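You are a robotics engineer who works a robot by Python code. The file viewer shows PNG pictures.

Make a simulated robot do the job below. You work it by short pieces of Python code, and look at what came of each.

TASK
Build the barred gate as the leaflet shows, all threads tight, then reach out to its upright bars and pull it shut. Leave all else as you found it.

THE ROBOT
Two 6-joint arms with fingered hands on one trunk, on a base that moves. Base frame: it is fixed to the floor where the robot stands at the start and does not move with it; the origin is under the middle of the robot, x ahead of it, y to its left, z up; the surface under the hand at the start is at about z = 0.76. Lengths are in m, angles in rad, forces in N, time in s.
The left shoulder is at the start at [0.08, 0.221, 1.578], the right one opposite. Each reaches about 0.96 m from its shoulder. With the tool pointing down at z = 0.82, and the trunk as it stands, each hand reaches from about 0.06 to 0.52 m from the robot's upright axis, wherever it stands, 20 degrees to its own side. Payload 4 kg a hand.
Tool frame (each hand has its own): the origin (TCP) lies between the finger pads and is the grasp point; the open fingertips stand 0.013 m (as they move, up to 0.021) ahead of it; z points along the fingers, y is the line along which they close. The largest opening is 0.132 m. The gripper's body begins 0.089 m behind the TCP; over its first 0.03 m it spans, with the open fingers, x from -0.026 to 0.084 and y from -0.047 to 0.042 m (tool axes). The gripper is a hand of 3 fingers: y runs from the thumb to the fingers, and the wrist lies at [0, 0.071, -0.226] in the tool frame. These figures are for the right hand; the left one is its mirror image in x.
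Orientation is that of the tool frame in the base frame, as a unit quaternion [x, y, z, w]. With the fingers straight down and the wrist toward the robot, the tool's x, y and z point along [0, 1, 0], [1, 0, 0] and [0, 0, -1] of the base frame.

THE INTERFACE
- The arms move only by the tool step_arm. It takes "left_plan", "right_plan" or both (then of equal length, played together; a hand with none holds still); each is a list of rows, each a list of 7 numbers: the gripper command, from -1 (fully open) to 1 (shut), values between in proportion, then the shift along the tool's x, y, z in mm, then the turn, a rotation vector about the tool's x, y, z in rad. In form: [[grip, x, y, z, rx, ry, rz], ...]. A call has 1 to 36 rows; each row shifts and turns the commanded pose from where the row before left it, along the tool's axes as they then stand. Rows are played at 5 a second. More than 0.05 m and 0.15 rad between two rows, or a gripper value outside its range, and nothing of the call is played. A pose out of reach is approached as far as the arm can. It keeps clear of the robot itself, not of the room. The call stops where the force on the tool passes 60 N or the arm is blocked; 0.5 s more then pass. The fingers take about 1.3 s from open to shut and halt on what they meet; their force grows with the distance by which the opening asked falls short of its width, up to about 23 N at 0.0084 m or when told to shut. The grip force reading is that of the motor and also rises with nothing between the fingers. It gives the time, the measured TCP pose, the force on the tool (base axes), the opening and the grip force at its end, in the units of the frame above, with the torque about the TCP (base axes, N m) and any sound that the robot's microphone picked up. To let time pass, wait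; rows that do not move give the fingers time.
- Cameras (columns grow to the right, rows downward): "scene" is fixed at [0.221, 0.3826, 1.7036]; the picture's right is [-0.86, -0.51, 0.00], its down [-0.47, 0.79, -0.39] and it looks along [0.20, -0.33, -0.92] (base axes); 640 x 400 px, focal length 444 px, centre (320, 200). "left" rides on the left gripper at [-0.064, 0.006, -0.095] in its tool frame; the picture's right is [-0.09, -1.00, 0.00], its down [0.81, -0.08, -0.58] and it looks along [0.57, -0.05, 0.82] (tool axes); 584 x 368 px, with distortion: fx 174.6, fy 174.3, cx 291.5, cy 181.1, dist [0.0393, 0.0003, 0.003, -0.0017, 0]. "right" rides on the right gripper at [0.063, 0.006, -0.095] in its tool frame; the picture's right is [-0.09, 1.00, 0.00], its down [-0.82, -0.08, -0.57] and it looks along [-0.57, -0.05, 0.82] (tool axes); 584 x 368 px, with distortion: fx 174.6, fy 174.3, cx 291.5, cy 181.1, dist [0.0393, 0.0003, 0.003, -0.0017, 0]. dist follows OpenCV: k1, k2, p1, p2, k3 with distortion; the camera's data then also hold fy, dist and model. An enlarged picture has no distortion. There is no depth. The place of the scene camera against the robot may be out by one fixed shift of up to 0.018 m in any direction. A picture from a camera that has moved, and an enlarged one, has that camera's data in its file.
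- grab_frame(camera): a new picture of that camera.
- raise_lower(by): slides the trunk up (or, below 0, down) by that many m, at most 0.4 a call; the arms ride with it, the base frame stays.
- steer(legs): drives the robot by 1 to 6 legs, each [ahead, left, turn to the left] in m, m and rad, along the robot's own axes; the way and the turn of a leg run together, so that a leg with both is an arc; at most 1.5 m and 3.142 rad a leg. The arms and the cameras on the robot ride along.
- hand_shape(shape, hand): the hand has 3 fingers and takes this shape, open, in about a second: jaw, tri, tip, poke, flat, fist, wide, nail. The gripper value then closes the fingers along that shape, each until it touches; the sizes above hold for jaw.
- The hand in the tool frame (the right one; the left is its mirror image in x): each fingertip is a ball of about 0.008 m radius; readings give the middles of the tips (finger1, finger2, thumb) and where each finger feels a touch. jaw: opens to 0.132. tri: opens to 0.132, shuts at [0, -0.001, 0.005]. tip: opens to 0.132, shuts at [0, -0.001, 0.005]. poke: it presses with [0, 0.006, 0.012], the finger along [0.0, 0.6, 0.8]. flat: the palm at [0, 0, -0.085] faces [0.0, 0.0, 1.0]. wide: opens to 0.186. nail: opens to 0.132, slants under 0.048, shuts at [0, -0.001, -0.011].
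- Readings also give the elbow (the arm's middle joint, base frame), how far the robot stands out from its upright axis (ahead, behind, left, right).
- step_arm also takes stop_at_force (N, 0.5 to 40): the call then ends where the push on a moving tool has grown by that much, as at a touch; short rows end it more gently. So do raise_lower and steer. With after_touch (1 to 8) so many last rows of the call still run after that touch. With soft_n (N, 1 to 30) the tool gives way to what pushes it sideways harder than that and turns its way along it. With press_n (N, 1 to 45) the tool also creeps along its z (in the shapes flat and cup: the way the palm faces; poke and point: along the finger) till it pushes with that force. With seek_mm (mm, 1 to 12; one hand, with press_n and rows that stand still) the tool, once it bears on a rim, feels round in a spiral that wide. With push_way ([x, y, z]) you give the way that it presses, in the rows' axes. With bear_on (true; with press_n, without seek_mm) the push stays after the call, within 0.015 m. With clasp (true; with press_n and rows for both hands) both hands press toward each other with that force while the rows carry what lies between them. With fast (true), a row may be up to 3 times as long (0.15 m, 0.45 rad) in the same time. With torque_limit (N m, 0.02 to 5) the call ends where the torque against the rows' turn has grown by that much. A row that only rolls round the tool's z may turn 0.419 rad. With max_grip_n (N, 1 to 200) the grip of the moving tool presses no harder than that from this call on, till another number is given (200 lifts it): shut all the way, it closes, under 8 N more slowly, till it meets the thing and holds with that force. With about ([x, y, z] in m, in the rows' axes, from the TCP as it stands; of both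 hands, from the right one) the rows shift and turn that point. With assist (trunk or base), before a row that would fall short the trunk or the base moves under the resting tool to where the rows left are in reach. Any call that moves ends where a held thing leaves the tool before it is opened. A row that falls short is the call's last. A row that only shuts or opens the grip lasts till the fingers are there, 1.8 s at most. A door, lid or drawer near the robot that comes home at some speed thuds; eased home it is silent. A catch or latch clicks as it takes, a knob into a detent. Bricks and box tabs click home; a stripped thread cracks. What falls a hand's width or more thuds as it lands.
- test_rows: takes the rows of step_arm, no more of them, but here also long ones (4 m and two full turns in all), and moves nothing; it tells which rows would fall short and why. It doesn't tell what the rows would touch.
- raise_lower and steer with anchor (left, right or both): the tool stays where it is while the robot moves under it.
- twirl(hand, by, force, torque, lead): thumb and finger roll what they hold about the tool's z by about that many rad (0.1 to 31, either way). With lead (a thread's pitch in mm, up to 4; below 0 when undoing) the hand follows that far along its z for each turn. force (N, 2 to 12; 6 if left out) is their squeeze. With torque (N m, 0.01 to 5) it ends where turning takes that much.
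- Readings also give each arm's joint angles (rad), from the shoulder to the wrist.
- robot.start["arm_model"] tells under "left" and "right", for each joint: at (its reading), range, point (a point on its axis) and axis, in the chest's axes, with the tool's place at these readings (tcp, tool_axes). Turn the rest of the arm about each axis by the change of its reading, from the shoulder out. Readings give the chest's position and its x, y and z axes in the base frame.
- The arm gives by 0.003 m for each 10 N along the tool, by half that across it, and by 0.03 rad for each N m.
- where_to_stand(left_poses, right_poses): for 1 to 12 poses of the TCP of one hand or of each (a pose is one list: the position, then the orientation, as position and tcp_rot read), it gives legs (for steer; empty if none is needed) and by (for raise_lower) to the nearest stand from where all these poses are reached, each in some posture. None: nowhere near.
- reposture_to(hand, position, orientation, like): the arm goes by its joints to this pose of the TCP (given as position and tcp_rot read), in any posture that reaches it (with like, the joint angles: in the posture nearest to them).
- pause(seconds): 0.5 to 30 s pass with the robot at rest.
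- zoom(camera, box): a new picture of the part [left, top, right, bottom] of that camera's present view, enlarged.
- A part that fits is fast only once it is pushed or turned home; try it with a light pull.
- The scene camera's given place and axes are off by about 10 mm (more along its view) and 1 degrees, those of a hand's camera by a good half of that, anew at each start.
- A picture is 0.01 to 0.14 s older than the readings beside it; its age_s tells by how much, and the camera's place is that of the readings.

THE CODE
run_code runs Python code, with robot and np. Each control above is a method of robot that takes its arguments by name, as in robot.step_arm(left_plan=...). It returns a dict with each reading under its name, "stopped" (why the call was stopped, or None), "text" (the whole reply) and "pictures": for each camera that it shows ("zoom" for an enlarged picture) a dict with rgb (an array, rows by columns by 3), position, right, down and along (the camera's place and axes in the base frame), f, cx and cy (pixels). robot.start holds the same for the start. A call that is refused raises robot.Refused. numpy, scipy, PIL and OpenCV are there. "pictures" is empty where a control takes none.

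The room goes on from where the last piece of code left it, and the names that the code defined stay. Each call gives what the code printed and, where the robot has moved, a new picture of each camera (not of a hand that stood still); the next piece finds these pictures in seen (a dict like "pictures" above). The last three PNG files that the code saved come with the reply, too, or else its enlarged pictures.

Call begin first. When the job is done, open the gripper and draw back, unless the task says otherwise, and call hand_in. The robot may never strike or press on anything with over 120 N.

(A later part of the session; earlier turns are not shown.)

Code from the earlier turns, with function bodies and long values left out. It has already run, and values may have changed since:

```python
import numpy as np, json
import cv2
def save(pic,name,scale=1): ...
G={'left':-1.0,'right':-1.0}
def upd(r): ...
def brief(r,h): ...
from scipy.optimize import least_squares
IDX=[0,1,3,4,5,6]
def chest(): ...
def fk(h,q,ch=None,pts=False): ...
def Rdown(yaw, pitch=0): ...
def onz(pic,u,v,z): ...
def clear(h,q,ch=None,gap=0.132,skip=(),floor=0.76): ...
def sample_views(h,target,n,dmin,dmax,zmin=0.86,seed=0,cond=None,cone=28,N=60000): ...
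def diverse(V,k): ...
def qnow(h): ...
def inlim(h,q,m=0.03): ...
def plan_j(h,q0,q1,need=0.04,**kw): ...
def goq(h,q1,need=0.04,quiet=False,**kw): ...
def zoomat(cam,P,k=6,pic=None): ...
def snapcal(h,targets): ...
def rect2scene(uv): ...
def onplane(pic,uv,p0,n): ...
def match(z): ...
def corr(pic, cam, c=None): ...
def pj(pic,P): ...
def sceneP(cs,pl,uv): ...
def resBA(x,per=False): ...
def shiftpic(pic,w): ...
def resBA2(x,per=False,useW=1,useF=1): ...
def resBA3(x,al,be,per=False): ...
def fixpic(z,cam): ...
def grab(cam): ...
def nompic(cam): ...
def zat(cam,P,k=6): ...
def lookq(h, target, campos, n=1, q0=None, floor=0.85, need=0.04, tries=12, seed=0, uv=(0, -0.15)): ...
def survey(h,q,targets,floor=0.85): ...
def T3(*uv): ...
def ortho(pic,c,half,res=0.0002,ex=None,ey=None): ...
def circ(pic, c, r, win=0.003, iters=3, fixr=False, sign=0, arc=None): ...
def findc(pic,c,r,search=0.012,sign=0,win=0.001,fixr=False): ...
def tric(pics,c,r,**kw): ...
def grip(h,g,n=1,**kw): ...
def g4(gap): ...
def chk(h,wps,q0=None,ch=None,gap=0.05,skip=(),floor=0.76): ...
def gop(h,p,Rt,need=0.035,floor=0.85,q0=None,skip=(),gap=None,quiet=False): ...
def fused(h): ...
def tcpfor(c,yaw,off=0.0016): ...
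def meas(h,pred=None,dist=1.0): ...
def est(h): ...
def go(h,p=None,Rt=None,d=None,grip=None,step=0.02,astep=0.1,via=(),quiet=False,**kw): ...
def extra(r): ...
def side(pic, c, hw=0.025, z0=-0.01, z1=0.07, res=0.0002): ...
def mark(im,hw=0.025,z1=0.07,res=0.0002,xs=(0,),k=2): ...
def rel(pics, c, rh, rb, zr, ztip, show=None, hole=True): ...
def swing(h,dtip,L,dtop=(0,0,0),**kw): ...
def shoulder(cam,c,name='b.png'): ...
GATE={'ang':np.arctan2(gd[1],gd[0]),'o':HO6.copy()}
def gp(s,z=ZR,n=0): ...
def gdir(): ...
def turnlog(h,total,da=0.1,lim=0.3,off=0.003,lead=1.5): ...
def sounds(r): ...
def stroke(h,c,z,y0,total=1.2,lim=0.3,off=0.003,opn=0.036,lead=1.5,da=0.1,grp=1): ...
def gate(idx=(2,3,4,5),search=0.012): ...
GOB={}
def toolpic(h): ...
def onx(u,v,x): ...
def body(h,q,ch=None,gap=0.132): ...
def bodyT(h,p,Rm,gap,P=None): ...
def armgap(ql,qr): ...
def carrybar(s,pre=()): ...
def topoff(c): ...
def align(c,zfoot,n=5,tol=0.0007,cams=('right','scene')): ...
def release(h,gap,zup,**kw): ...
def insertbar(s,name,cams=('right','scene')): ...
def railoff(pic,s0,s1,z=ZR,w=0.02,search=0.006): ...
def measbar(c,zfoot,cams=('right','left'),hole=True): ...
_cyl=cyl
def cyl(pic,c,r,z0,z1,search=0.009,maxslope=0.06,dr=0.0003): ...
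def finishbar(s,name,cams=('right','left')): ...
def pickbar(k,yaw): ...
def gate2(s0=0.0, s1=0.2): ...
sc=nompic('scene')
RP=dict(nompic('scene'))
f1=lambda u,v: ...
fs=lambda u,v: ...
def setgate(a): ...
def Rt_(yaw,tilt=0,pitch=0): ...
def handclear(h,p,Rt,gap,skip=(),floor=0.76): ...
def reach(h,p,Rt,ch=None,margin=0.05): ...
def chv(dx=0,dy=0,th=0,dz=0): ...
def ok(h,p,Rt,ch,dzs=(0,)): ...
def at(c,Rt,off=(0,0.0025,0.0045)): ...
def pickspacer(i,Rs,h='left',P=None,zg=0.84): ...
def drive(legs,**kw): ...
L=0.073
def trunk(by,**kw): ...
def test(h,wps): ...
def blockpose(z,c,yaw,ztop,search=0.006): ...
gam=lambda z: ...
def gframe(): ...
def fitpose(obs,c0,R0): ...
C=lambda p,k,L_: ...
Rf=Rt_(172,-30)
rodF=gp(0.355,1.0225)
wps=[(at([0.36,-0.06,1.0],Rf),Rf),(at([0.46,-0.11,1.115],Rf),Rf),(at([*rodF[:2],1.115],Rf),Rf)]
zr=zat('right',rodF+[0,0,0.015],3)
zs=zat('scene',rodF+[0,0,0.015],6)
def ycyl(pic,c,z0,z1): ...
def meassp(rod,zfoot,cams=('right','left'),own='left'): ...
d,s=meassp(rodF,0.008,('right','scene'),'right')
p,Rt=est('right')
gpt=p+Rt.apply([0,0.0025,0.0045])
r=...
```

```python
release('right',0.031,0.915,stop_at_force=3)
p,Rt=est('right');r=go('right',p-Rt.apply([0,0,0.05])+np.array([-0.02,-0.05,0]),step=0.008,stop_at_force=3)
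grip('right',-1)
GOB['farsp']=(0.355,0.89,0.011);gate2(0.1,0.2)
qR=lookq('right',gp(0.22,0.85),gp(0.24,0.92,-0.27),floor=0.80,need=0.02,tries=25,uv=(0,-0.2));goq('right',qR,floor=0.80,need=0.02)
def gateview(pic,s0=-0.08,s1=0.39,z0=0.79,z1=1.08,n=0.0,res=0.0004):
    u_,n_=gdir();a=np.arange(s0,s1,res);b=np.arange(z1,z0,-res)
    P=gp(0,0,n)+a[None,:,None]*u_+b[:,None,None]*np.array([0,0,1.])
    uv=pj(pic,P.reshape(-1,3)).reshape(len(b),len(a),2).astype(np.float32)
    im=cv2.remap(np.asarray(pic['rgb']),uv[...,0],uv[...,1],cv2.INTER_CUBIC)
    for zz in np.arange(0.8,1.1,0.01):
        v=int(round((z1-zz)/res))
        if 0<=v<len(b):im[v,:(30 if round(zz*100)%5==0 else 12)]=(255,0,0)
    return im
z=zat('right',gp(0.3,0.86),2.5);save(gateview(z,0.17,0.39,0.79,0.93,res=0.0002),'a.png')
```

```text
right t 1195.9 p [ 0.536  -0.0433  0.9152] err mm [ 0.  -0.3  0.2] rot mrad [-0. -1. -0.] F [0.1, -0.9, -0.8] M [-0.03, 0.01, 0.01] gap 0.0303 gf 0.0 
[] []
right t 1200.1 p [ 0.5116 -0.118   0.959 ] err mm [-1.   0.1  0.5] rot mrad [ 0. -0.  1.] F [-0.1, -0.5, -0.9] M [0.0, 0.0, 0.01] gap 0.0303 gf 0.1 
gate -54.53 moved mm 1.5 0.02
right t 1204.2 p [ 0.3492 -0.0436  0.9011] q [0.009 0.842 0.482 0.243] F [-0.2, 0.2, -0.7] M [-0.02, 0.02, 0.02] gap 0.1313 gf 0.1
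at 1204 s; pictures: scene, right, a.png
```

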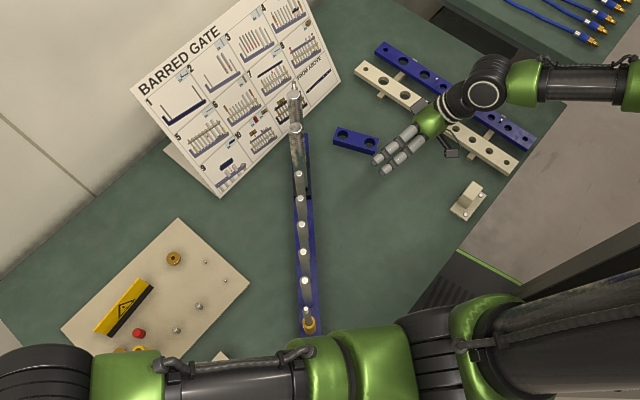

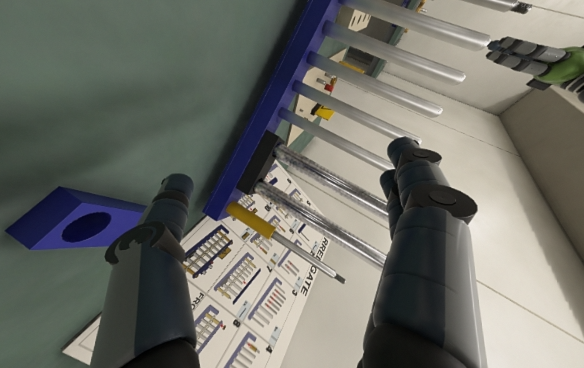

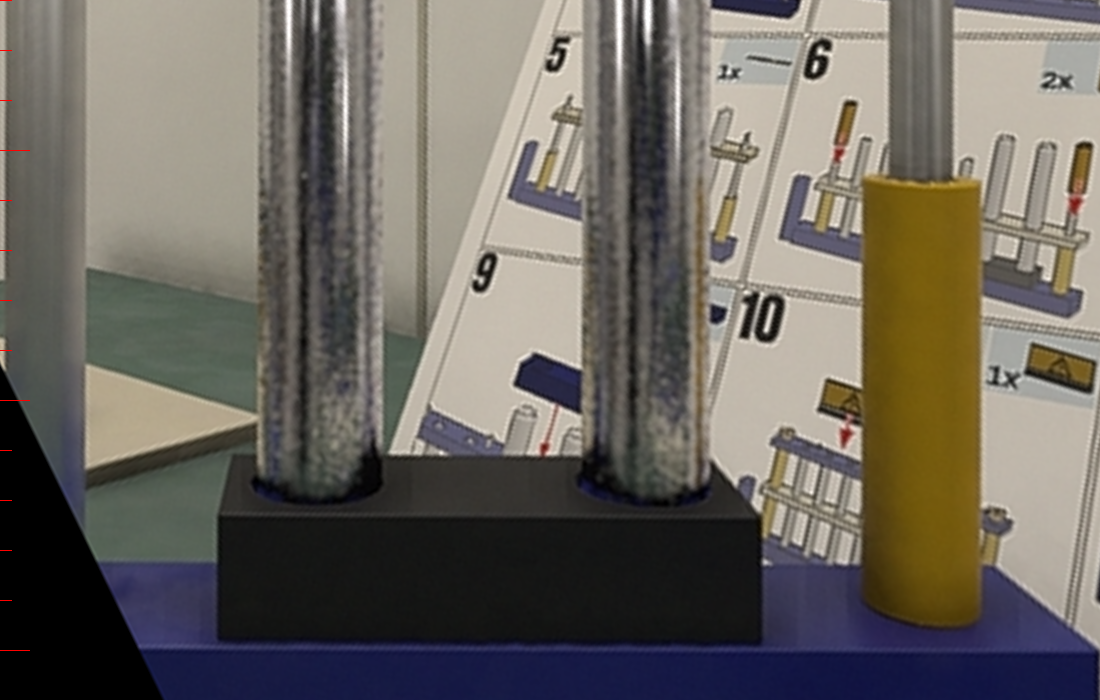

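```python
CRpx=[(1520,487),(1468,452),(1417,419),(1367,386),(1319,354),(1272,322),(1215,285),(1151,241),(1097,207)]
BRpx=[(1576,416),(1524,383),(1474,351),(1425,319),(1377,289),(1330,259),(1273,223),(1210,182),(1157,149)]
CR0=[onz(sc,u/3,v/3,0.79) for u,v in CRpx];BR0=[onz(sc,u/3,v/3,0.79) for u,v in BRpx]
RR=[0.0065]+[0.0085]*5+[0.013]*2+[0.0065]
qR=lookq('right',np.array([0.29,-0.33,0.79]),np.array([0.29,-0.17,1.02]),floor=0.84,need=0.03,tries=25,uv=(0,-0.3));goq('right',qR,floor=0.82)
upd(robot.pause(seconds=0.6))
zz=[zat('right',(a+b)/2,4) for a,b in zip(CR0,BR0)]
CR=[];BR=[]
for i in range(9):
    c_,e,rs,obs=tric([RP,zz[i]],CR0[i],RR[i],search=0.008,win=0.0012);CR.append(c_)
    c2,e2,rs2,obs=tric([RP,zz[i]],BR0[i],RR[i],search=0.008,win=0.0012);BR.append(c2);print(c_,e,np.array(rs),'|',c2,e2,np.array(rs2))
save(ortho(RP,np.array([0.29,-0.33,0.79]),0.26,0.0004)[:,400:900],'a.png')
```

```text
right t 1210.5 p [ 0.2823 -0.2094  0.9127] q [ 0.748 -0.493  0.283  0.342] F [0.0, -0.5, 0.2] M [0.01, 0.01, 0.02] gap 0.1313 gf 0.0  
[ 0.1235 -0.2477  0.7877] [0.0, 0.0] [13.07 12.75] | [ 0.1099 -0.3315  0.7823] [0.0005, 0.0005] [13.25 13.14]
[ 0.1679 -0.2549  0.7879] [0.0001, 0.0001] [17.44 17.66] | [ 0.1551 -0.334   0.7877] [0.0002, 0.0002] [17.56 17.72]
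[ 0.2123 -0.2622  0.7876] [0.0, 0.0] [17.45 17.71] | [ 0.1995 -0.3417  0.7871] [0.0002, 0.0002] [17.61 17.92]
[ 0.2568 -0.2696  0.7872] [0.0001, 0.0001] [17.43 17.69] | [ 0.2439 -0.3496  0.7859] [0.0002, 0.0002] [17.52 18.08]
[ 0.3014 -0.2765  0.7875] [0.0002, 0.0002] [17.35 17.66] | [ 0.2889 -0.3608  0.781 ] [0.0, 0.0] [17.52 18.36]
[ 0.3457 -0.2829  0.7888] [0.0003, 0.0003] [17.36 17.57] | [ 0.332  -0.3568  0.7947] [0.0003, 0.0003] [17.14 17.01]
[ 0.3996 -0.2913  0.7893] [0.0002, 0.0002] [26.25 26.42] | [ 0.3864 -0.3685  0.791 ] [0.0001, 0.0001] [26.3  26.19]
[ 0.4636 -0.3015  0.7894] [0.0002, 0.0002] [26.23 26.4 ] | [ 0.4505 -0.3795  0.7901] [0.0001, 0.0001] [26.22 26.16]
[ 0.5177 -0.3102  0.7893] [0.0001, 0.0001] [12.97 13.13] | [ 0.5048 -0.3886  0.7897] [0.0, 0.0] [12.53 12.94]
at 1211 s; pictures: scene, right, a.png
```

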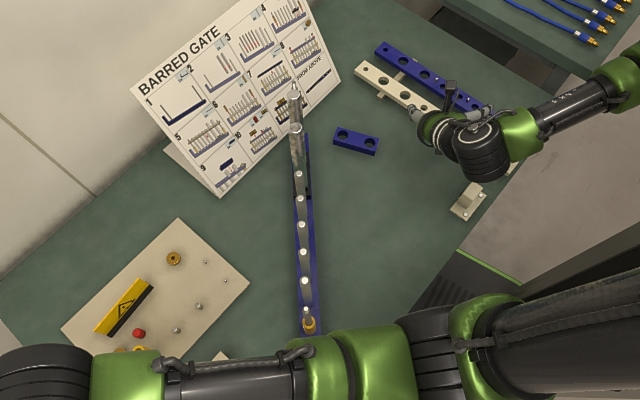

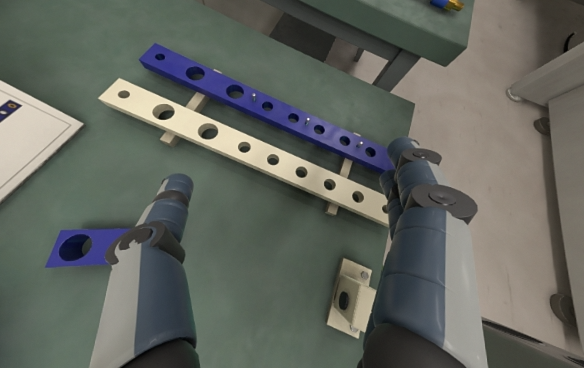

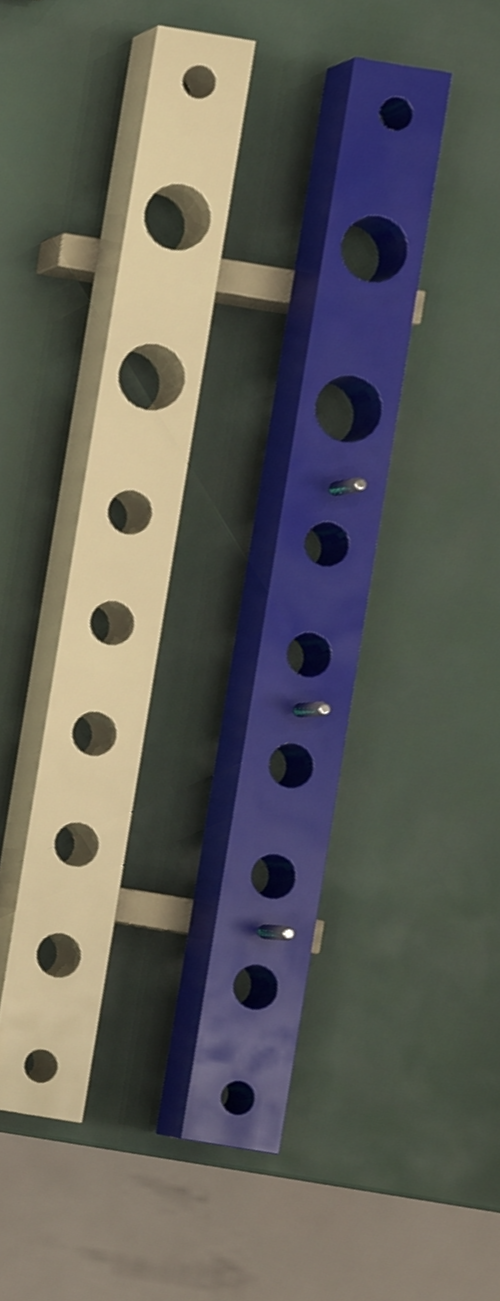

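```python
SR=np.array([-0.045,0,0.045,0.09,0.135,0.18,0.235,0.3,0.355])
def fitline(P,s):
    P=np.array(P);u=np.polyfit(s,P[:,:2],1)[0];sc_=np.linalg.norm(u);u=np.r_[u/sc_,0];o=(P-np.outer(s,u)).mean(0)
    return o,u,sc_,np.abs(P-np.outer(s,u)-o).max()
for nm,P_ in(('cream',CR),('blue',BR)):
    P=[findc(RP,onz(RP,*pj(RP,np.array(p)[None])[0],0.7875),r_+0.0002,search=0.003,win=0.0008)[0] for p,r_ in zip(P_,RR)]
    o,u,sc_,e=fitline(P,SR);print(nm,o,np.degrees(np.arctan2(u[1],u[0])),sc_,e)
    if nm=='cream':CRo,CRu=o,u
    else:BRo,BRu=o,u
gC=CRo+CRu*0.152;yC=np.degrees(np.arctan2(CRu[1],CRu[0]))-90;print(gC,yC)
for dy in(0,-0.08,-0.15):
    for dz in(0,-0.08,-0.15):
        ch=chv(-0.03,dy,0,dz);q,e=reach('left',gC+[0,0,-0.003],Rdown(yC),ch);print(dy,dz,q[IDX].round(2),round(e,3),clear('left',q,ch,gap=0.06,floor=0.7))
    ch=chv(-0.03,dy)
    for z in(1.10,0.915):
        q,e=reach('left',gp(0.152,z),Rdown(-144.5),ch);print('   gate',z,q[IDX].round(2),round(e,3))
```

```text
cream [ 0.1679 -0.2551  0.7875] -9.137889906709056 0.9996741200165188 0.00012619576679565037
blue [ 0.1551 -0.3339  0.7875] -9.155233273928417 0.9995519725631898 0.00010372109399892082
[ 0.3179 -0.2792  0.7875] -99.13788990670906
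0 0 [-1.14  0.7   0.21 -0.37 -1.35 -0.43] 0.103 (0.126, 'table')
0 -0.08 [-1.14  0.79  0.21 -0.36 -1.5  -0.47] 0.058 (0.0978, 'table')
0 -0.15 [-1.14  0.87  0.21 -0.36 -1.64 -0.51] 0.024 (0.0806, 'table')
   gate 1.1 [-0.41 -0.05  2.1  -0.58 -1.63 -2.28] 0.0
   gate 0.915 [-0.41 -0.1   1.6  -0.64 -1.18 -1.96] 0.0
-0.08 0 [-1.08  0.65  0.21 -0.4  -1.36 -0.46] 0.06 (0.1049, 'table')
-0.08 -0.08 [-1.08  0.74  0.21 -0.39 -1.52 -0.51] 0.013 (0.0776, 'table')
-0.08 -0.15 [-1.09  0.55  0.77 -0.42 -1.89 -0.66] 0.0 (0.0712, 'table')
   gate 1.1 [-0.17 -0.11  2.16 -0.47 -1.53 -2.46] 0.0
   gate 0.915 [-0.17 -0.16  1.66 -0.56 -1.05 -2.18] 0.0
-0.15 0 [-1.02  0.6   0.21 -0.44 -1.35 -0.5 ] 0.025 (0.0862, 'table')
-0.15 -0.08 [-1.02  0.42  0.77 -0.44 -1.74 -0.66] 0.0 (0.0712, 'table')
-0.15 -0.15 [-1.02  0.33  1.12 -0.47 -1.96 -0.79] 0.007 (0.0657, 'table')
   gate 1.1 [ 0.05 -0.12  2.17 -0.36 -1.45 -2.64] 0.0
   gate 0.915 [ 0.05 -0.17  1.67 -0.44 -0.94 -2.41] 0.0
at 1211 s; pictures: none, as the robot has not moved
```

```python
for zb in(0.1,0.2,0.3):print(zb,[onz(sc,u,v,zb)+[0.15,0,0] for u,v in((437,272),(462,260),(393,370),(415,320))])
qR=lookq('right',np.array([0.08,-0.40,0.3]),np.array([-0.12,-0.50,0.98]),floor=0.84,need=0.03,tries=30,uv=(0,-0.2));print(qR)
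qpk=np.array([1.25,-0.1,0,1.7,0,-1.0,-2.2])
if qR is not None: print(fk('right',qR,pts=True))
```

```text
0.1 [array([ 0.2342, -0.182 ,  0.1   ]), array([ 0.1764, -0.2692,  0.1   ]), array([0.2145, 0.1911, 0.1   ]), array([0.2255, 0.0094, 0.1   ])]
0.2 [array([ 0.2434, -0.1471,  0.2   ]), array([ 0.1893, -0.2288,  0.2   ]), array([0.225 , 0.2021, 0.2   ]), array([0.2352, 0.032 , 0.2   ])]
0.3 [array([ 0.2525, -0.1122,  0.3   ]), array([ 0.2021, -0.1883,  0.3   ]), array([0.2354, 0.2132, 0.3   ]), array([0.2449, 0.0547, 0.3   ])]
None
at 1211 s; pictures: none, as the robot has not moved
```

```python
grip('right',g4(0.04))
qpark=np.array([1.15,-0.45,0,2.4,0,-1.0,-1.9]);print(fk('right',qpark,pts=True))
goq('right',qpark,floor=0.84)
r=upd(robot.hand_shape(shape='jaw',hand='left'));G['left']=-1;grip('left',g4(0.058))
gop('left',np.array([0.36,0.08,1.11]),Rdown(-160))
r=drive([[-0.015,-0.12,0]])
ch=chest();ch2=(ch[0]+[0,0,-0.11],ch[1]);RC=Rdown(yC)
for z in(0.785,0.83,0.86):
    q,e=reach('left',np.array([*gC[:2],z]),RC,ch2);print(z,q[IDX].round(2),round(e,4))
for z in(0.9,0.93,0.97):
    for y in(yC,yC-30,yC-50):
        q,e=reach('left',np.array([*gC[:2],z]),Rdown(y),ch);print(z,round(y),q[IDX].round(2),round(e,4),round(armgap(q,qnow('right')),3))
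```

```text
(array([ 0.2892, -0.5185,  1.1621]), array([[-0.5209,  0.3844,  0.7622],
       [ 0.368 ,  0.9068, -0.2058],
       [-0.7702,  0.1733, -0.6138]]), [array([ 0.0601, -0.2235,  1.6794]), array([ 0.0603, -0.2234,  1.5758]), array([ 0.0075, -0.1058,  1.2215]), array([ 0.0552, -0.2111,  1.2268]), array([ 0.1445, -0.408 ,  1.313 ]), array([ 0.168 , -0.4598,  1.2722])])
right t 1218.4 p [ 0.329  -0.4525  1.088 ] q [0.08  0.943 0.038 0.32 ] F [0.2, 0.0, -0.1] M [0.03, -0.05, 0.01] gap 0.0393 gf 0.1  
left t 1226.1 p [0.3573 0.0794 1.1112] q [ 0.818 -0.575  0.001  0.001] F [-0.2, 0.2, 0.4] M [0.0, 0.0, -0.01] gap 0.057 gf 0.0  
base [-0.0325, -0.1201, 0.006]  []
0.785 [-1.05  0.48  0.78 -0.43 -1.81 -0.67] 0.0
0.83 [-1.05  0.42  1.   -0.46 -1.96 -0.75] 0.0034
0.86 [-1.04  0.42  1.04 -0.47 -1.96 -0.79] 0.0266
0.9 -99 [-1.05  0.47  0.81 -0.43 -1.83 -0.68] 0.0 0.077
0.9 -129 [-1.09  0.35  0.99 -0.63 -1.65 -1.12] 0.0 0.073
0.9 -149 [-1.1   0.27  1.11 -0.7  -1.47 -1.4 ] 0.0 0.077
0.93 -99 [-1.05  0.43  0.97 -0.45 -1.94 -0.73] 0.0 0.08
0.93 -129 [-1.09  0.33  1.13 -0.64 -1.73 -1.18] 0.0 0.074
0.93 -149 [-1.1   0.25  1.23 -0.69 -1.55 -1.46] 0.0 0.078
0.97 -99 [-1.04  0.42  1.04 -0.47 -1.96 -0.79] 0.0266 0.083
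0.97 -129 [-1.09  0.3   1.28 -0.66 -1.83 -1.26] 0.0 0.075
0.97 -149 [-1.1   0.23  1.37 -0.7  -1.64 -1.54] 0.0 0.074
at 1228 s; pictures: scene, right, left
```

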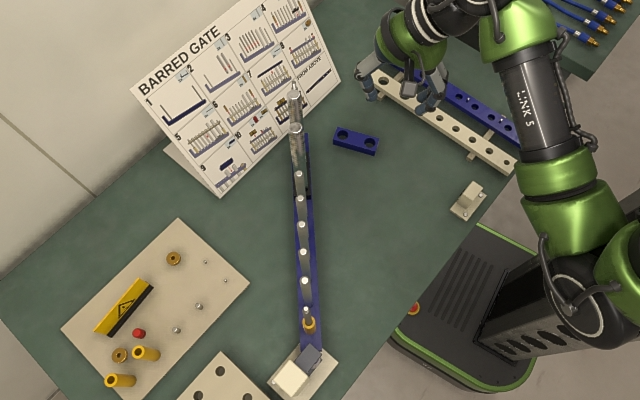

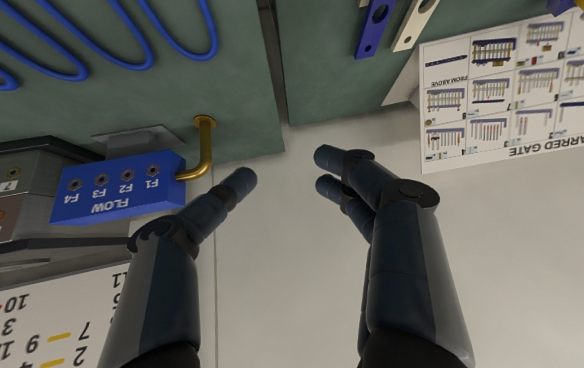

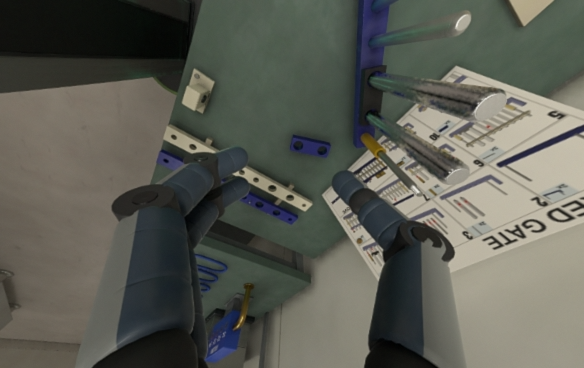

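```python
def play(h,rows,quiet=False,**kw):
    r=None
    for i in range(0,len(rows),36):
        r=upd(robot.step_arm(**{h+'_plan':rows[i:i+36]},**kw))
        G[h]=rows[i:i+36][-1][0]
        sh=[l for l in r['text'].split('\n') if 'short' in l or 'reach' in l]
        if sh:print('   !!',sh)
        if r.get('stopped'): break
    if not quiet: brief(r,h)
    return r
wps=[(np.array([0.33,-0.18,1.0]),Rdown(-150)),(np.array([*gC[:2],0.94]),Rdown(-125)),(np.array([*gC[:2],0.915]),RC)]
chk('left',wps,q0=qnow('left'),gap=0.06);test('left',wps)
r=go('left',*wps[-1],via=wps[:-1],step=0.025);assert not r['stopped']
trunk(-0.095,stop_at_force=5)
go('left',np.array([*gC[:2],0.82]),RC)
z=zat('left',gC+CRu*0.03,2.0)
for s in(0.135,0.18,0.235):
    c0=CRo+CRu*s;f=findc(z,c0,0.0131 if s>0.2 else 0.00875,search=0.004,fixr=True);print(s,((f[0]-c0)*1000).round(1),f[3])
```

```text
[ 0.33 -0.18  1.  ] [-0.96  0.02  1.73 -0.7  -1.65 -1.76] err 0.0 elbow [0.07 0.06 1.2 ] (0.1797, 'H0')
[ 0.318 -0.279  0.94 ] [-1.09  0.33  1.15 -0.63 -1.79 -1.14] err 0.0 elbow [ 0.12 -0.04  1.23] (0.1667, 'table')
[ 0.318 -0.279  0.915] [-1.05  0.44  0.9  -0.44 -1.89 -0.71] err 0.0 elbow [ 0.14 -0.07  1.25] (0.1417, 'table')
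every row is in reach
left t 1233.0 p [ 0.3188 -0.2821  0.9143] err mm [ 0.8 -2.8 -0.7] rot mrad [ 7. -4.  4.] F [-0.6, 0.8, 0.0] M [0.0, 0.0, 0.0] gap 0.057 gf 0.1 
trunk [-0.811, 0.029] [-0.0313, -0.1226, 1.5599]  []
   !! ['left hand out of reach, approached as far as the arm can: row 4 (row 4: the arm is stretched; short by 0.011 m and 0.0 rad)']
left t 1236.3 p [ 0.3188 -0.2786  0.8303] err mm [ 0.9  0.7 10.3] rot mrad [-2. -0. -3.] F [0.0, 0.1, -0.4] M [-0.04, 0.01, 0.0] gap 0.057 gf 0.0 
0.135 [ 0.6 -0.4  0. ] 0.9888888888888889
0.18 [ 0.7 -0.4  0. ] 0.9666666666666667
0.235 [ 0.7 -0.3  0. ] 0.9111111111111111
at 1236 s; pictures: scene, right, left, 1254_zoom.png
```

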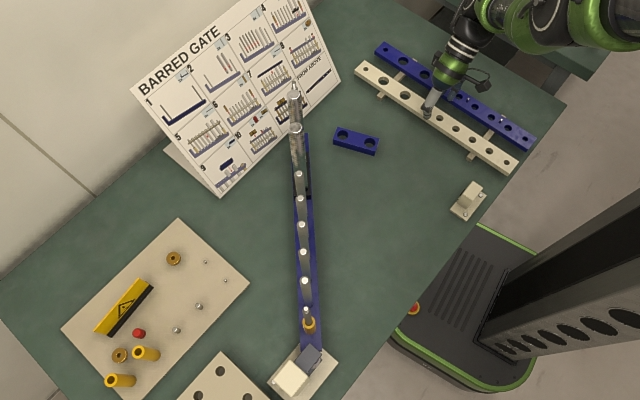

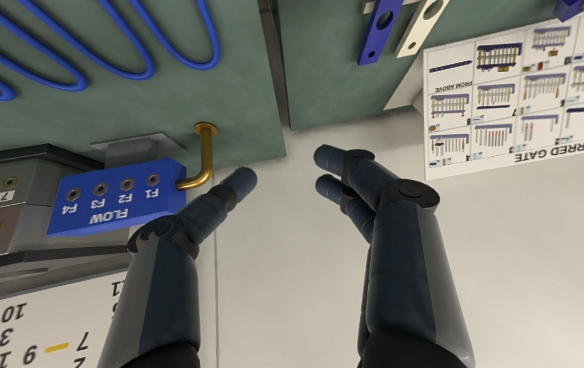

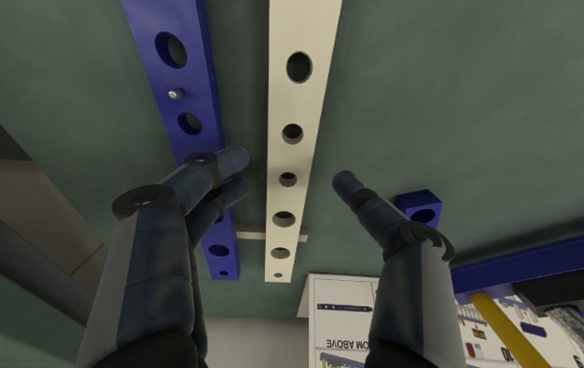

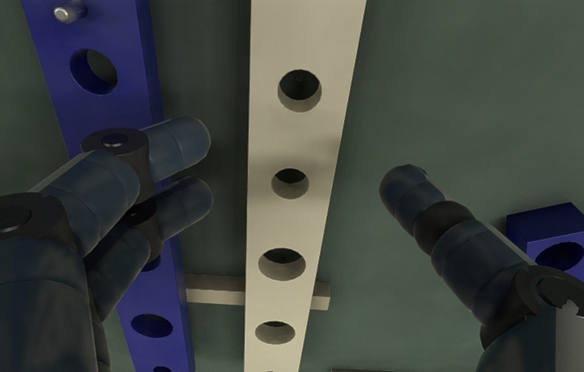

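```python
go('left',np.array([*gC[:2],0.90]),RC)
r=trunk(-0.08);print(r['text'])
```

```text
left t 1237.8 p [ 0.3169 -0.2785  0.8996] err mm [-1.   0.7 -0.4] rot mrad [-2.  4.  0.] F [-0.7, -0.9, 0.9] M [0.02, -0.01, 0.0] gap 0.057 gf 0.0 
trunk [-0.807, 0.033] [-0.0298, -0.1228, 1.5544]  []
t: 1238.5
left_position: [0.3175, -0.2789, 0.8949]
left_tcp_rot: [0.997, -0.08, -0.003, 0.001]
left_force: [-0.9, 0.7, -0.7]
left_moment: [0.01, 0.0, -0.02]
left_finger_gap: 0.057
left_grasp_force: 0.0
left_shape: jaw
left_fingertips: [[-0.0118, 0.0365, 0.0058], [0.0128, 0.0373, 0.0047], [0.0004, -0.0375, 0.0042]]
left_joint angles: [-1.049, 0.431, 0.0, 0.93, -0.44, -1.902, -0.716]
left_elbow: [0.1407, -0.0636, 1.2273]
right_position: [0.3141, -0.572, 1.0656]
right_tcp_rot: [0.08, 0.943, 0.038, 0.319]
right_force: [0.6, 0.2, 0.8]
right_moment: [0.01, 0.0, -0.05]
right_finger_gap: 0.0393
right_grasp_force: 0.0
right_shape: tip
right_fingertips: [[0.0116, 0.0282, 0.0048], [-0.0121, 0.0275, 0.0047], [-0.0007, -0.0289, 0.0041]]
right_joint angles: [0.887, -0.442, 0.0, 2.281, -0.113, -1.031, -2.032]
right_elbow: [-0.0349, -0.2447, 1.1998]
right hand out of reach, approached as far as the arm can: row 1 (row 1: the arm would meet the robot's body; short by 0.076 m and 0.0 rad)
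trunk travel left (down, up): [-0.807, 0.033]
robot x, y, heading: [-0.0325, -0.1202, 0.006]
stands out: [0.401, 0.29, 0.317, 0.524]
chest position: [-0.0298, -0.1228, 1.5544]
chest axes: [[1.0, 0.0052, -0.0012], [-0.0052, 1.0, 0.0012], [0.0012, -0.0012, 1.0]]
at 1239 s; pictures: scene, right, left
```

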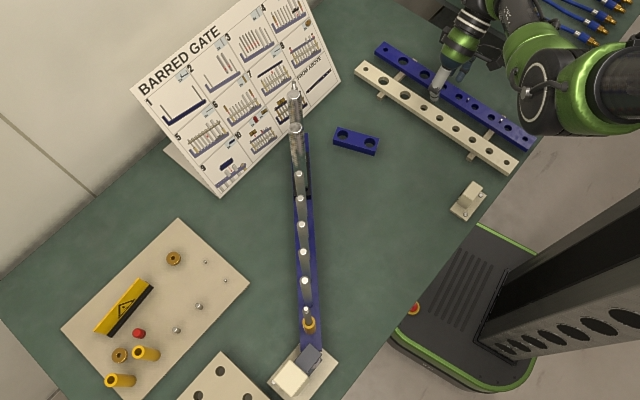

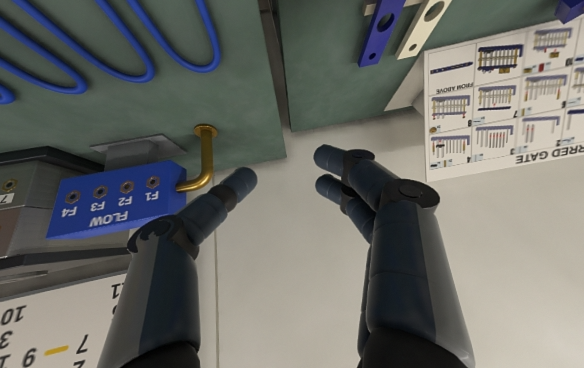

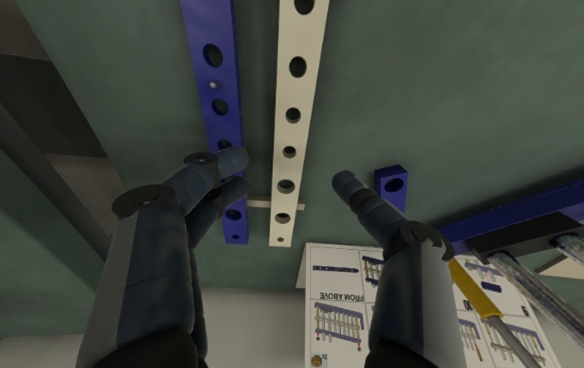

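```python
q=qnow('right');q[1]=-0.18;q[3]=2.3;print(fk('right',q)[0]);goq('right',q,floor=0.84)
r=trunk(-0.08);brief(r,'left');print([l for l in r['text'].split('\n') if 'reach' in l])
```

```text
[ 0.3849 -0.6634  1.1805]
right t 1240.2 p [ 0.3846 -0.6634  1.1814] q [ 0.041  0.911 -0.057  0.407] F [-0.1, -0.4, 0.3] M [0.0, 0.0, 0.0] gap 0.0393 gf 0.0  
trunk [-0.727, 0.113] [-0.0307, -0.1221, 1.4757]  []
left t 1241.8 p [ 0.3157 -0.2793  0.8147] q [ 0.997 -0.08  -0.003  0.001] F [0.0, -0.7, 0.0] M [0.0, 0.0, 0.03] gap 0.057 gf 0.1  
[]
at 1242 s; pictures: scene, right, left
```

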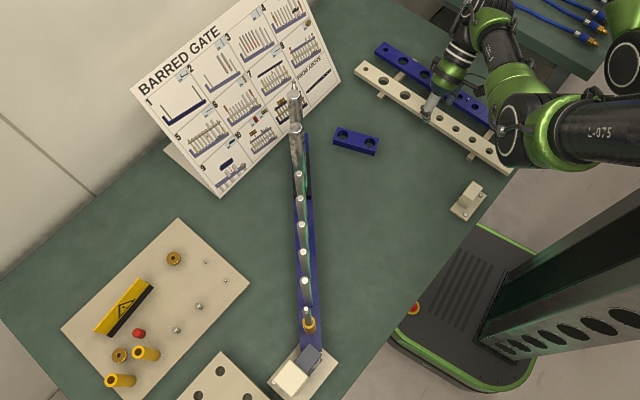

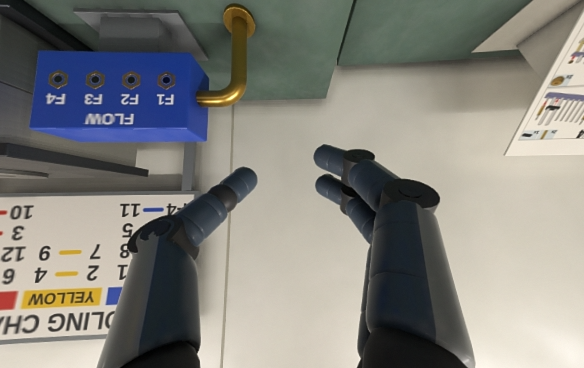

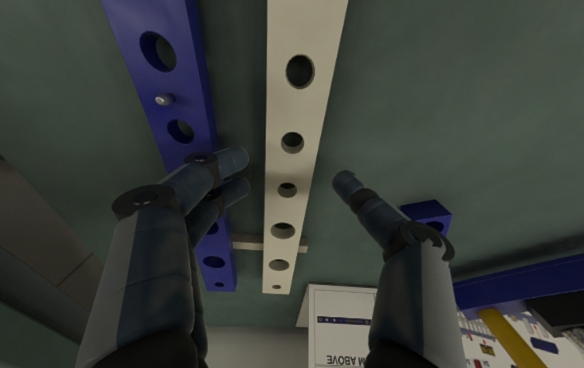

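```python
gC2=gC+[0.0003,-0.0002,0]
go('left',np.array([*gC2[:2],0.803]),RC,quiet=True)
r=go('left',np.array([*gC2[:2],0.7865]),RC,step=0.005,stop_at_force=3);assert not r['stopped']
r=grip('left',1,6,max_grip_n=200);print(r['left_mean force'],r['left_finger_gap'],r['left_grasp_force'],r.get('left_touch'))
pg,Rg=meas('left');print(pg)
r=go('left',d=[0,0,0.012],step=0.003,stop_at_force=15)
r=upd(robot.pause(seconds=1.5));print(r['left_mean force'],r['left_moment'],r.get('left_touch'))
zl=zat('left',CRo+CRu*0.25+[0,0,0.012],2);zs=zat('scene',gC,3)
```

```text
left t 1243.9 p [ 0.3181 -0.2794  0.7863] err mm [-0.1 -0.  -0.2] rot mrad [ 2. -0.  1.] F [0.1, 0.2, 0.4] M [0.04, -0.01, 0.02] gap 0.057 gf 0.0 
[0.06, 0.12, 0.19] 0.0359 22.8 [[-0.0118, 0.0203, 0.0048], [0.0123, 0.0211, 0.0049], [-0.0005, -0.0182, 0.0035]]
[ 0.318  -0.2788  0.7863]
left t 1247.2 p [ 0.3183 -0.2788  0.7984] err mm [0.2 0.  0.1] rot mrad [ 1. -1.  0.] F [1.1, -0.2, -4.9] M [0.04, 0.0, 0.01] gap 0.0359 gf 22.5 
[0.18, -0.16, -5.49] [0.04, 0.01, 0.01] [[-0.012, 0.0211, 0.0045], [0.0121, 0.021, 0.0058], [0.0005, -0.0183, 0.0035]]
at 1249 s; pictures: scene, left, 1273_zoom.png, 1274_zoom.png
```

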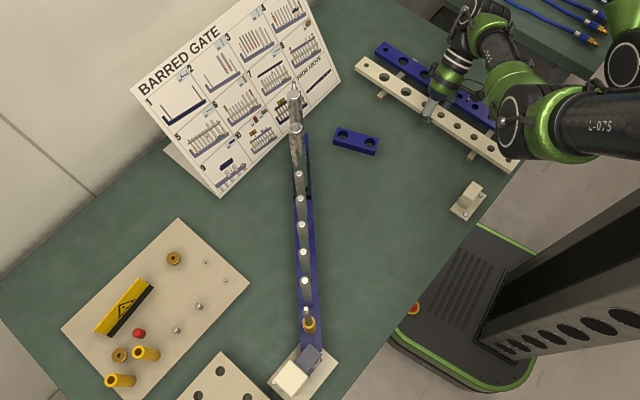

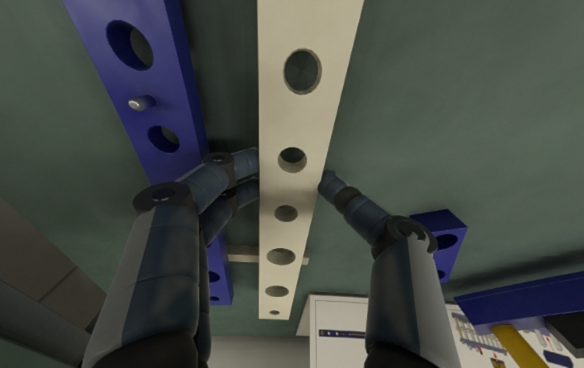

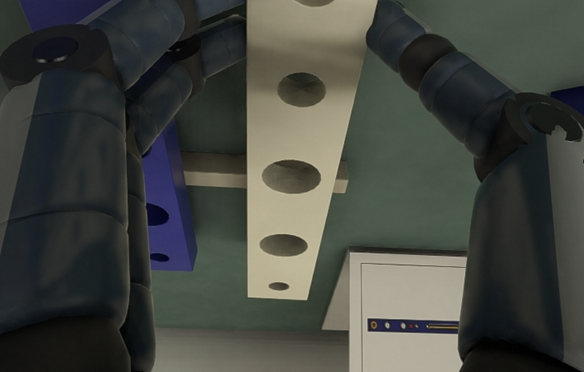

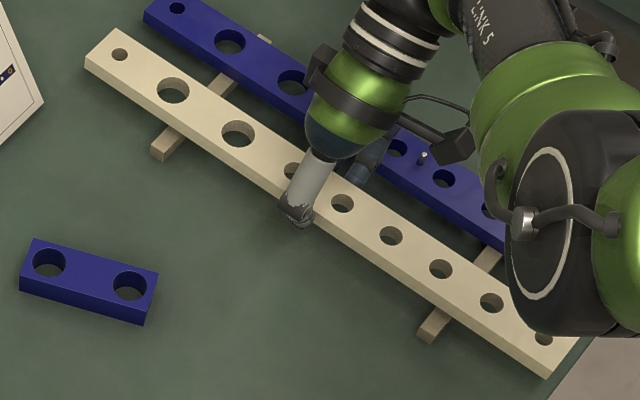

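```python
go('left',d=[0,0,0.015],step=0.005,quiet=True)
trunk(0.103)
gate2(0.1,0.2)
yG=np.degrees(GATE['ang'])-90;RG=Rdown(yG)
p,Rt=est('left')
wps=[(np.array([0.32,-0.24,0.94]),Rdown(-120)),(np.array([0.31,-0.15,0.99]),RG),(gp(0.17,1.10,-0.16),RG)]
chk('left',wps+[(gp(0.152,1.10),RG),(gp(0.152,0.915),RG)],q0=qnow('left'),gap=0.04);test('left',wps+[(gp(0.152,1.10),RG),(gp(0.152,0.915),RG)])
r=go('left',*wps[-1],via=wps[:-1],step=0.012,astep=0.05);assert not r['stopped']
TZ=np.array([1.0225]+[1.004]*5+[1.061]*2+[1.0225]);TR_=[0.003]+[0.0053]*5+[0.0088]*2+[0.003]
def tops(idx=range(9),cam='scene'):
    out={}
    for i in idx:
        c0=gp(SR[i],TZ[i]);f=findc(zat(cam,c0,6),c0,TR_[i],search=0.004,win=0.0008);out[i]=gframe().inv().apply(f[0]-c0)[:2]
        print(i,(out[i]*1000).round(1),round(f[1]*1000,1),round(f[3],2))
    return out
tp0=tops()
```

```text
trunk [-0.83, 0.01] [-0.0293, -0.1236, 1.5769]  []
gate -54.53 moved mm 0.0 0.02
[ 0.32 -0.24  0.94] [-1.04  0.24  1.28 -0.62 -1.84 -1.14] err 0.0 elbow [ 0.11 -0.01  1.22] (0.1667, 'table')
[ 0.31 -0.15  0.99] [-0.95 -0.07  1.8  -0.7  -1.69 -1.67] err 0.0 elbow [0.05 0.09 1.2 ] (0.1767, 'H0')
[0.299 0.018 1.1  ] [-0.55 -0.36  2.37 -0.63 -1.67 -2.15] err 0.0 elbow [-0.04  0.15  1.21] (0.131, 'H1')
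[0.419 0.126 1.1  ] [-0.04 -0.11  2.17 -0.4  -1.47 -2.57] err 0.0 elbow [0.04 0.1  1.2 ] (0.0654, 'H1')
[0.419 0.126 0.915] [-0.04 -0.16  1.66 -0.49 -0.98 -2.31] err 0.0 elbow [0.02 0.1  1.2 ] (-0.004, 'B4')
every row is in reach
left t 1259.3 p [0.2994 0.0182 1.1004] err mm [0.3 0.1 0.4] rot mrad [-2.  7. -1.] F [-0.3, 0.0, -6.0] M [0.02, 0.01, 0.01] gap 0.0358 gf 22.3 
0 [0.3 0.1] 3.0 1.0
1 [ 0.3 -0.1] 4.8 0.82
2 [0.7 0.1] 5.1 0.8
3 [ 0.5 -0.1] 4.8 0.83
4 [ 0.7 -0.2] 4.9 0.86
5 [ 0.8 -0.2] 4.9 0.83
6 [-0.9 -0.2] 8.7 0.88
7 [-0.6 -0.4] 9.3 0.83
8 [-0.1  0.1] 3.3 0.71
at 1259 s; pictures: scene, right, left, 1290_zoom.png, 1291_zoom.png, 1292_zoom.png
```

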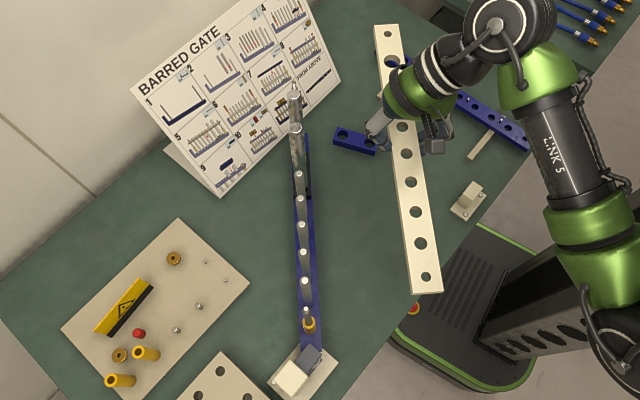

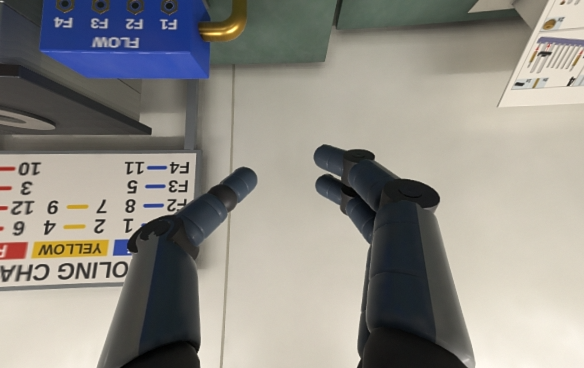

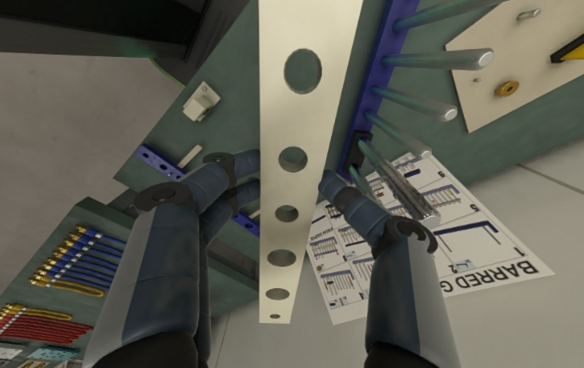

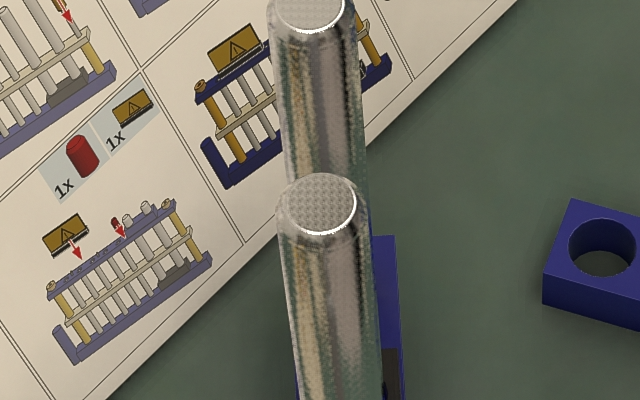

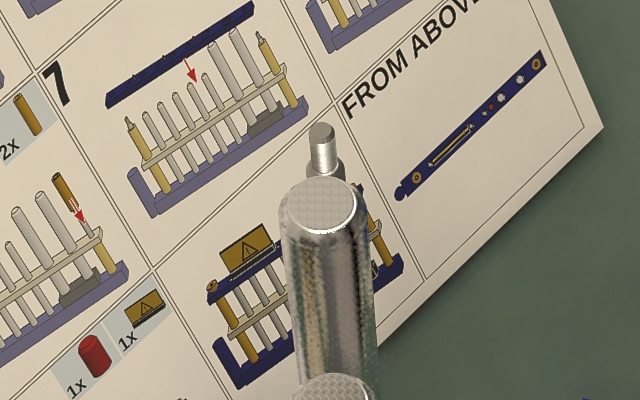

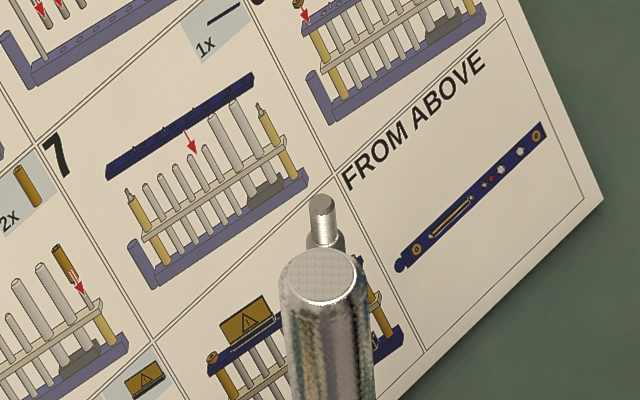

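```python
r=go('left',gp(0.152,1.10),RG,step=0.012);assert not r['stopped']
grip('right',-1)
best=None
for cpos,tz in((gp(0.22,1.06,-0.33),1.03),(gp(0.26,1.05,-0.31),1.03)):
    qR=lookq('right',gp(0.16,tz),cpos,floor=0.82,need=0.03,tries=30,uv=(0,-0.25))
    if qR is not None:print(qR,fk('right',qR)[0],[round(armgap(reach('left',gp(0.152,z),RG)[0],qR),3) for z in(1.1,0.915)]);best=qR
```

```text
left t 1263.4 p [0.419  0.1257 1.0988] err mm [ 0.1  0.1 -1.2] rot mrad [ 2. -4. -1.] F [0.6, 0.3, -5.7] M [-0.01, 0.01, -0.02] gap 0.0352 gf 23.5 
[-0.4069 -0.4991  0.      1.8056  0.9519 -0.9043 -1.0888] [ 0.284  -0.0581  1.0419] [np.float64(0.132), np.float64(0.087)]
[-0.3952 -0.4622  0.      1.9313  0.5165 -0.8601 -1.2877] [ 0.3154 -0.0663  1.05  ] [np.float64(0.115), np.float64(0.072)]
at 1265 s; pictures: scene, right, left
```

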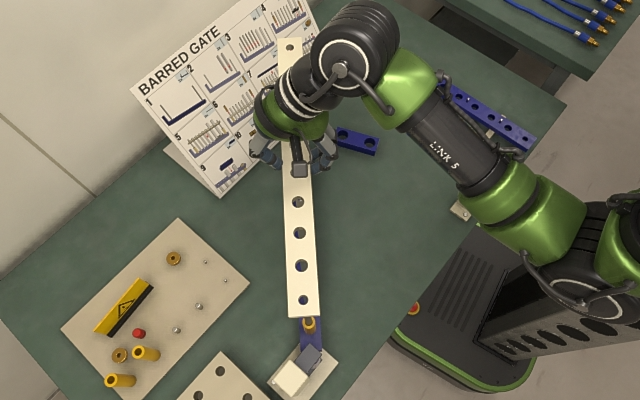

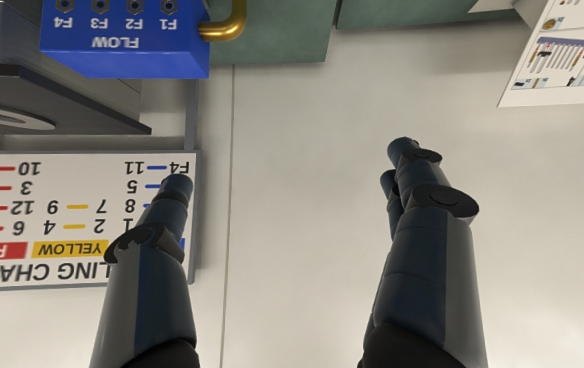

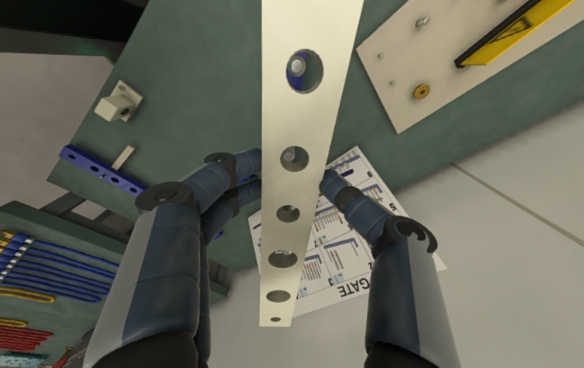

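```python
q=qnow('right');print(min(armgap(qnow('left'),q+(best-q)*t) for t in np.linspace(0,1,20)))
goq('right',best,floor=0.84)
HRad=np.array([0.0065]+[0.00875]*5+[0.01315]*2+[0.0065])
def railfit(z0,sidx=(0,1,2,3,8),lidx=(3,4,5,6),x0=None,search=0.006,verbose=True):
    # x = du, dn, dz, yaw, pitch of the rail's top face against the gate (pivot at s=0.152)
    GF=gframe();x=np.zeros(5) if x0 is None else np.array(x0,float)
    def P(x,s): return gp(0.152,z0)+GF.apply([x[0]+(s-0.152),x[1]+x[3]*(s-0.152),x[2]+x[4]*(s-0.152)])
    pics={('scene',i):None for i in sidx}
    zA=zat('scene',gp(0.02,z0),3.2);zB=zat('scene',gp(0.33,z0),6)
    for i in sidx:pics[('scene',i)]=zA if i<6 else zB
    if lidx:
        zC=zat('left',gp(0.125,z0),1.6)
        for i in lidx:pics[('left',i)]=zC
    for it in range(2):
        obs=[]
        for (k,i),p in pics.items():
            f=findc(p,P(x,SR[i]),HRad[i],search=search if it==0 else 0.002,win=0.0008)
            if f[3]>0.55:obs.append((k,i,p,pj(p,f[0][None])[0]))
        def res(y):
            o=[]
            for k,i,p,uv in obs:
                c=P(y[:5],SR[i])+(GF.apply(y[5:8]) if k=='left' else 0);o.append((pj(p,c[None])[0]-uv)*np.linalg.norm(c-p['position'])/p['f']*1000)
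            return np.concatenate(o+[y[5:8]*200,[y[2]*20,y[4]*2]])
        so=least_squares(res,np.r_[x,0,0,0],x_scale=0.001);x=so.x[:5]
    if verbose:print('rail du,dn,dz mm',(x[:3]*1000).round(1),'yaw,pitch mrad',(x[3:]*1000).round(1),'used',[k[0]+str(i) for k,i,_,_ in obs],'rms',np.sqrt((so.fun**2).mean()).round(2),'left bias',(so.x[5:]*1000).round(1))
    return x
def sideview(z0,z1,name='a.png',n=-0.02):
    z=zat('right',gp(0.155,(z0+z1)/2),1.3);save(gateview(z,z0=z0,z1=z1,n=n),name)
x=railfit(1.10)
sideview(0.98,1.13)
```

```text
0.1123517604904817
right t 1269.6 p [ 0.3192 -0.0639  1.0526] q [-0.02   0.761  0.616  0.202] F [-0.1, 0.1, -1.1] M [0.03, -0.01, 0.02] gap 0.1309 gf 0.0  
rail du,dn,dz mm [-0.2  1.5 -0.8] yaw,pitch mrad [-0.4 40.9] used ['s0', 's1', 's2', 's3', 's8', 'l3', 'l4', 'l5', 'l6'] rms 0.07 left bias [ 0.1 -1.   0.5]
at 1270 s; pictures: scene, right, a.png
```

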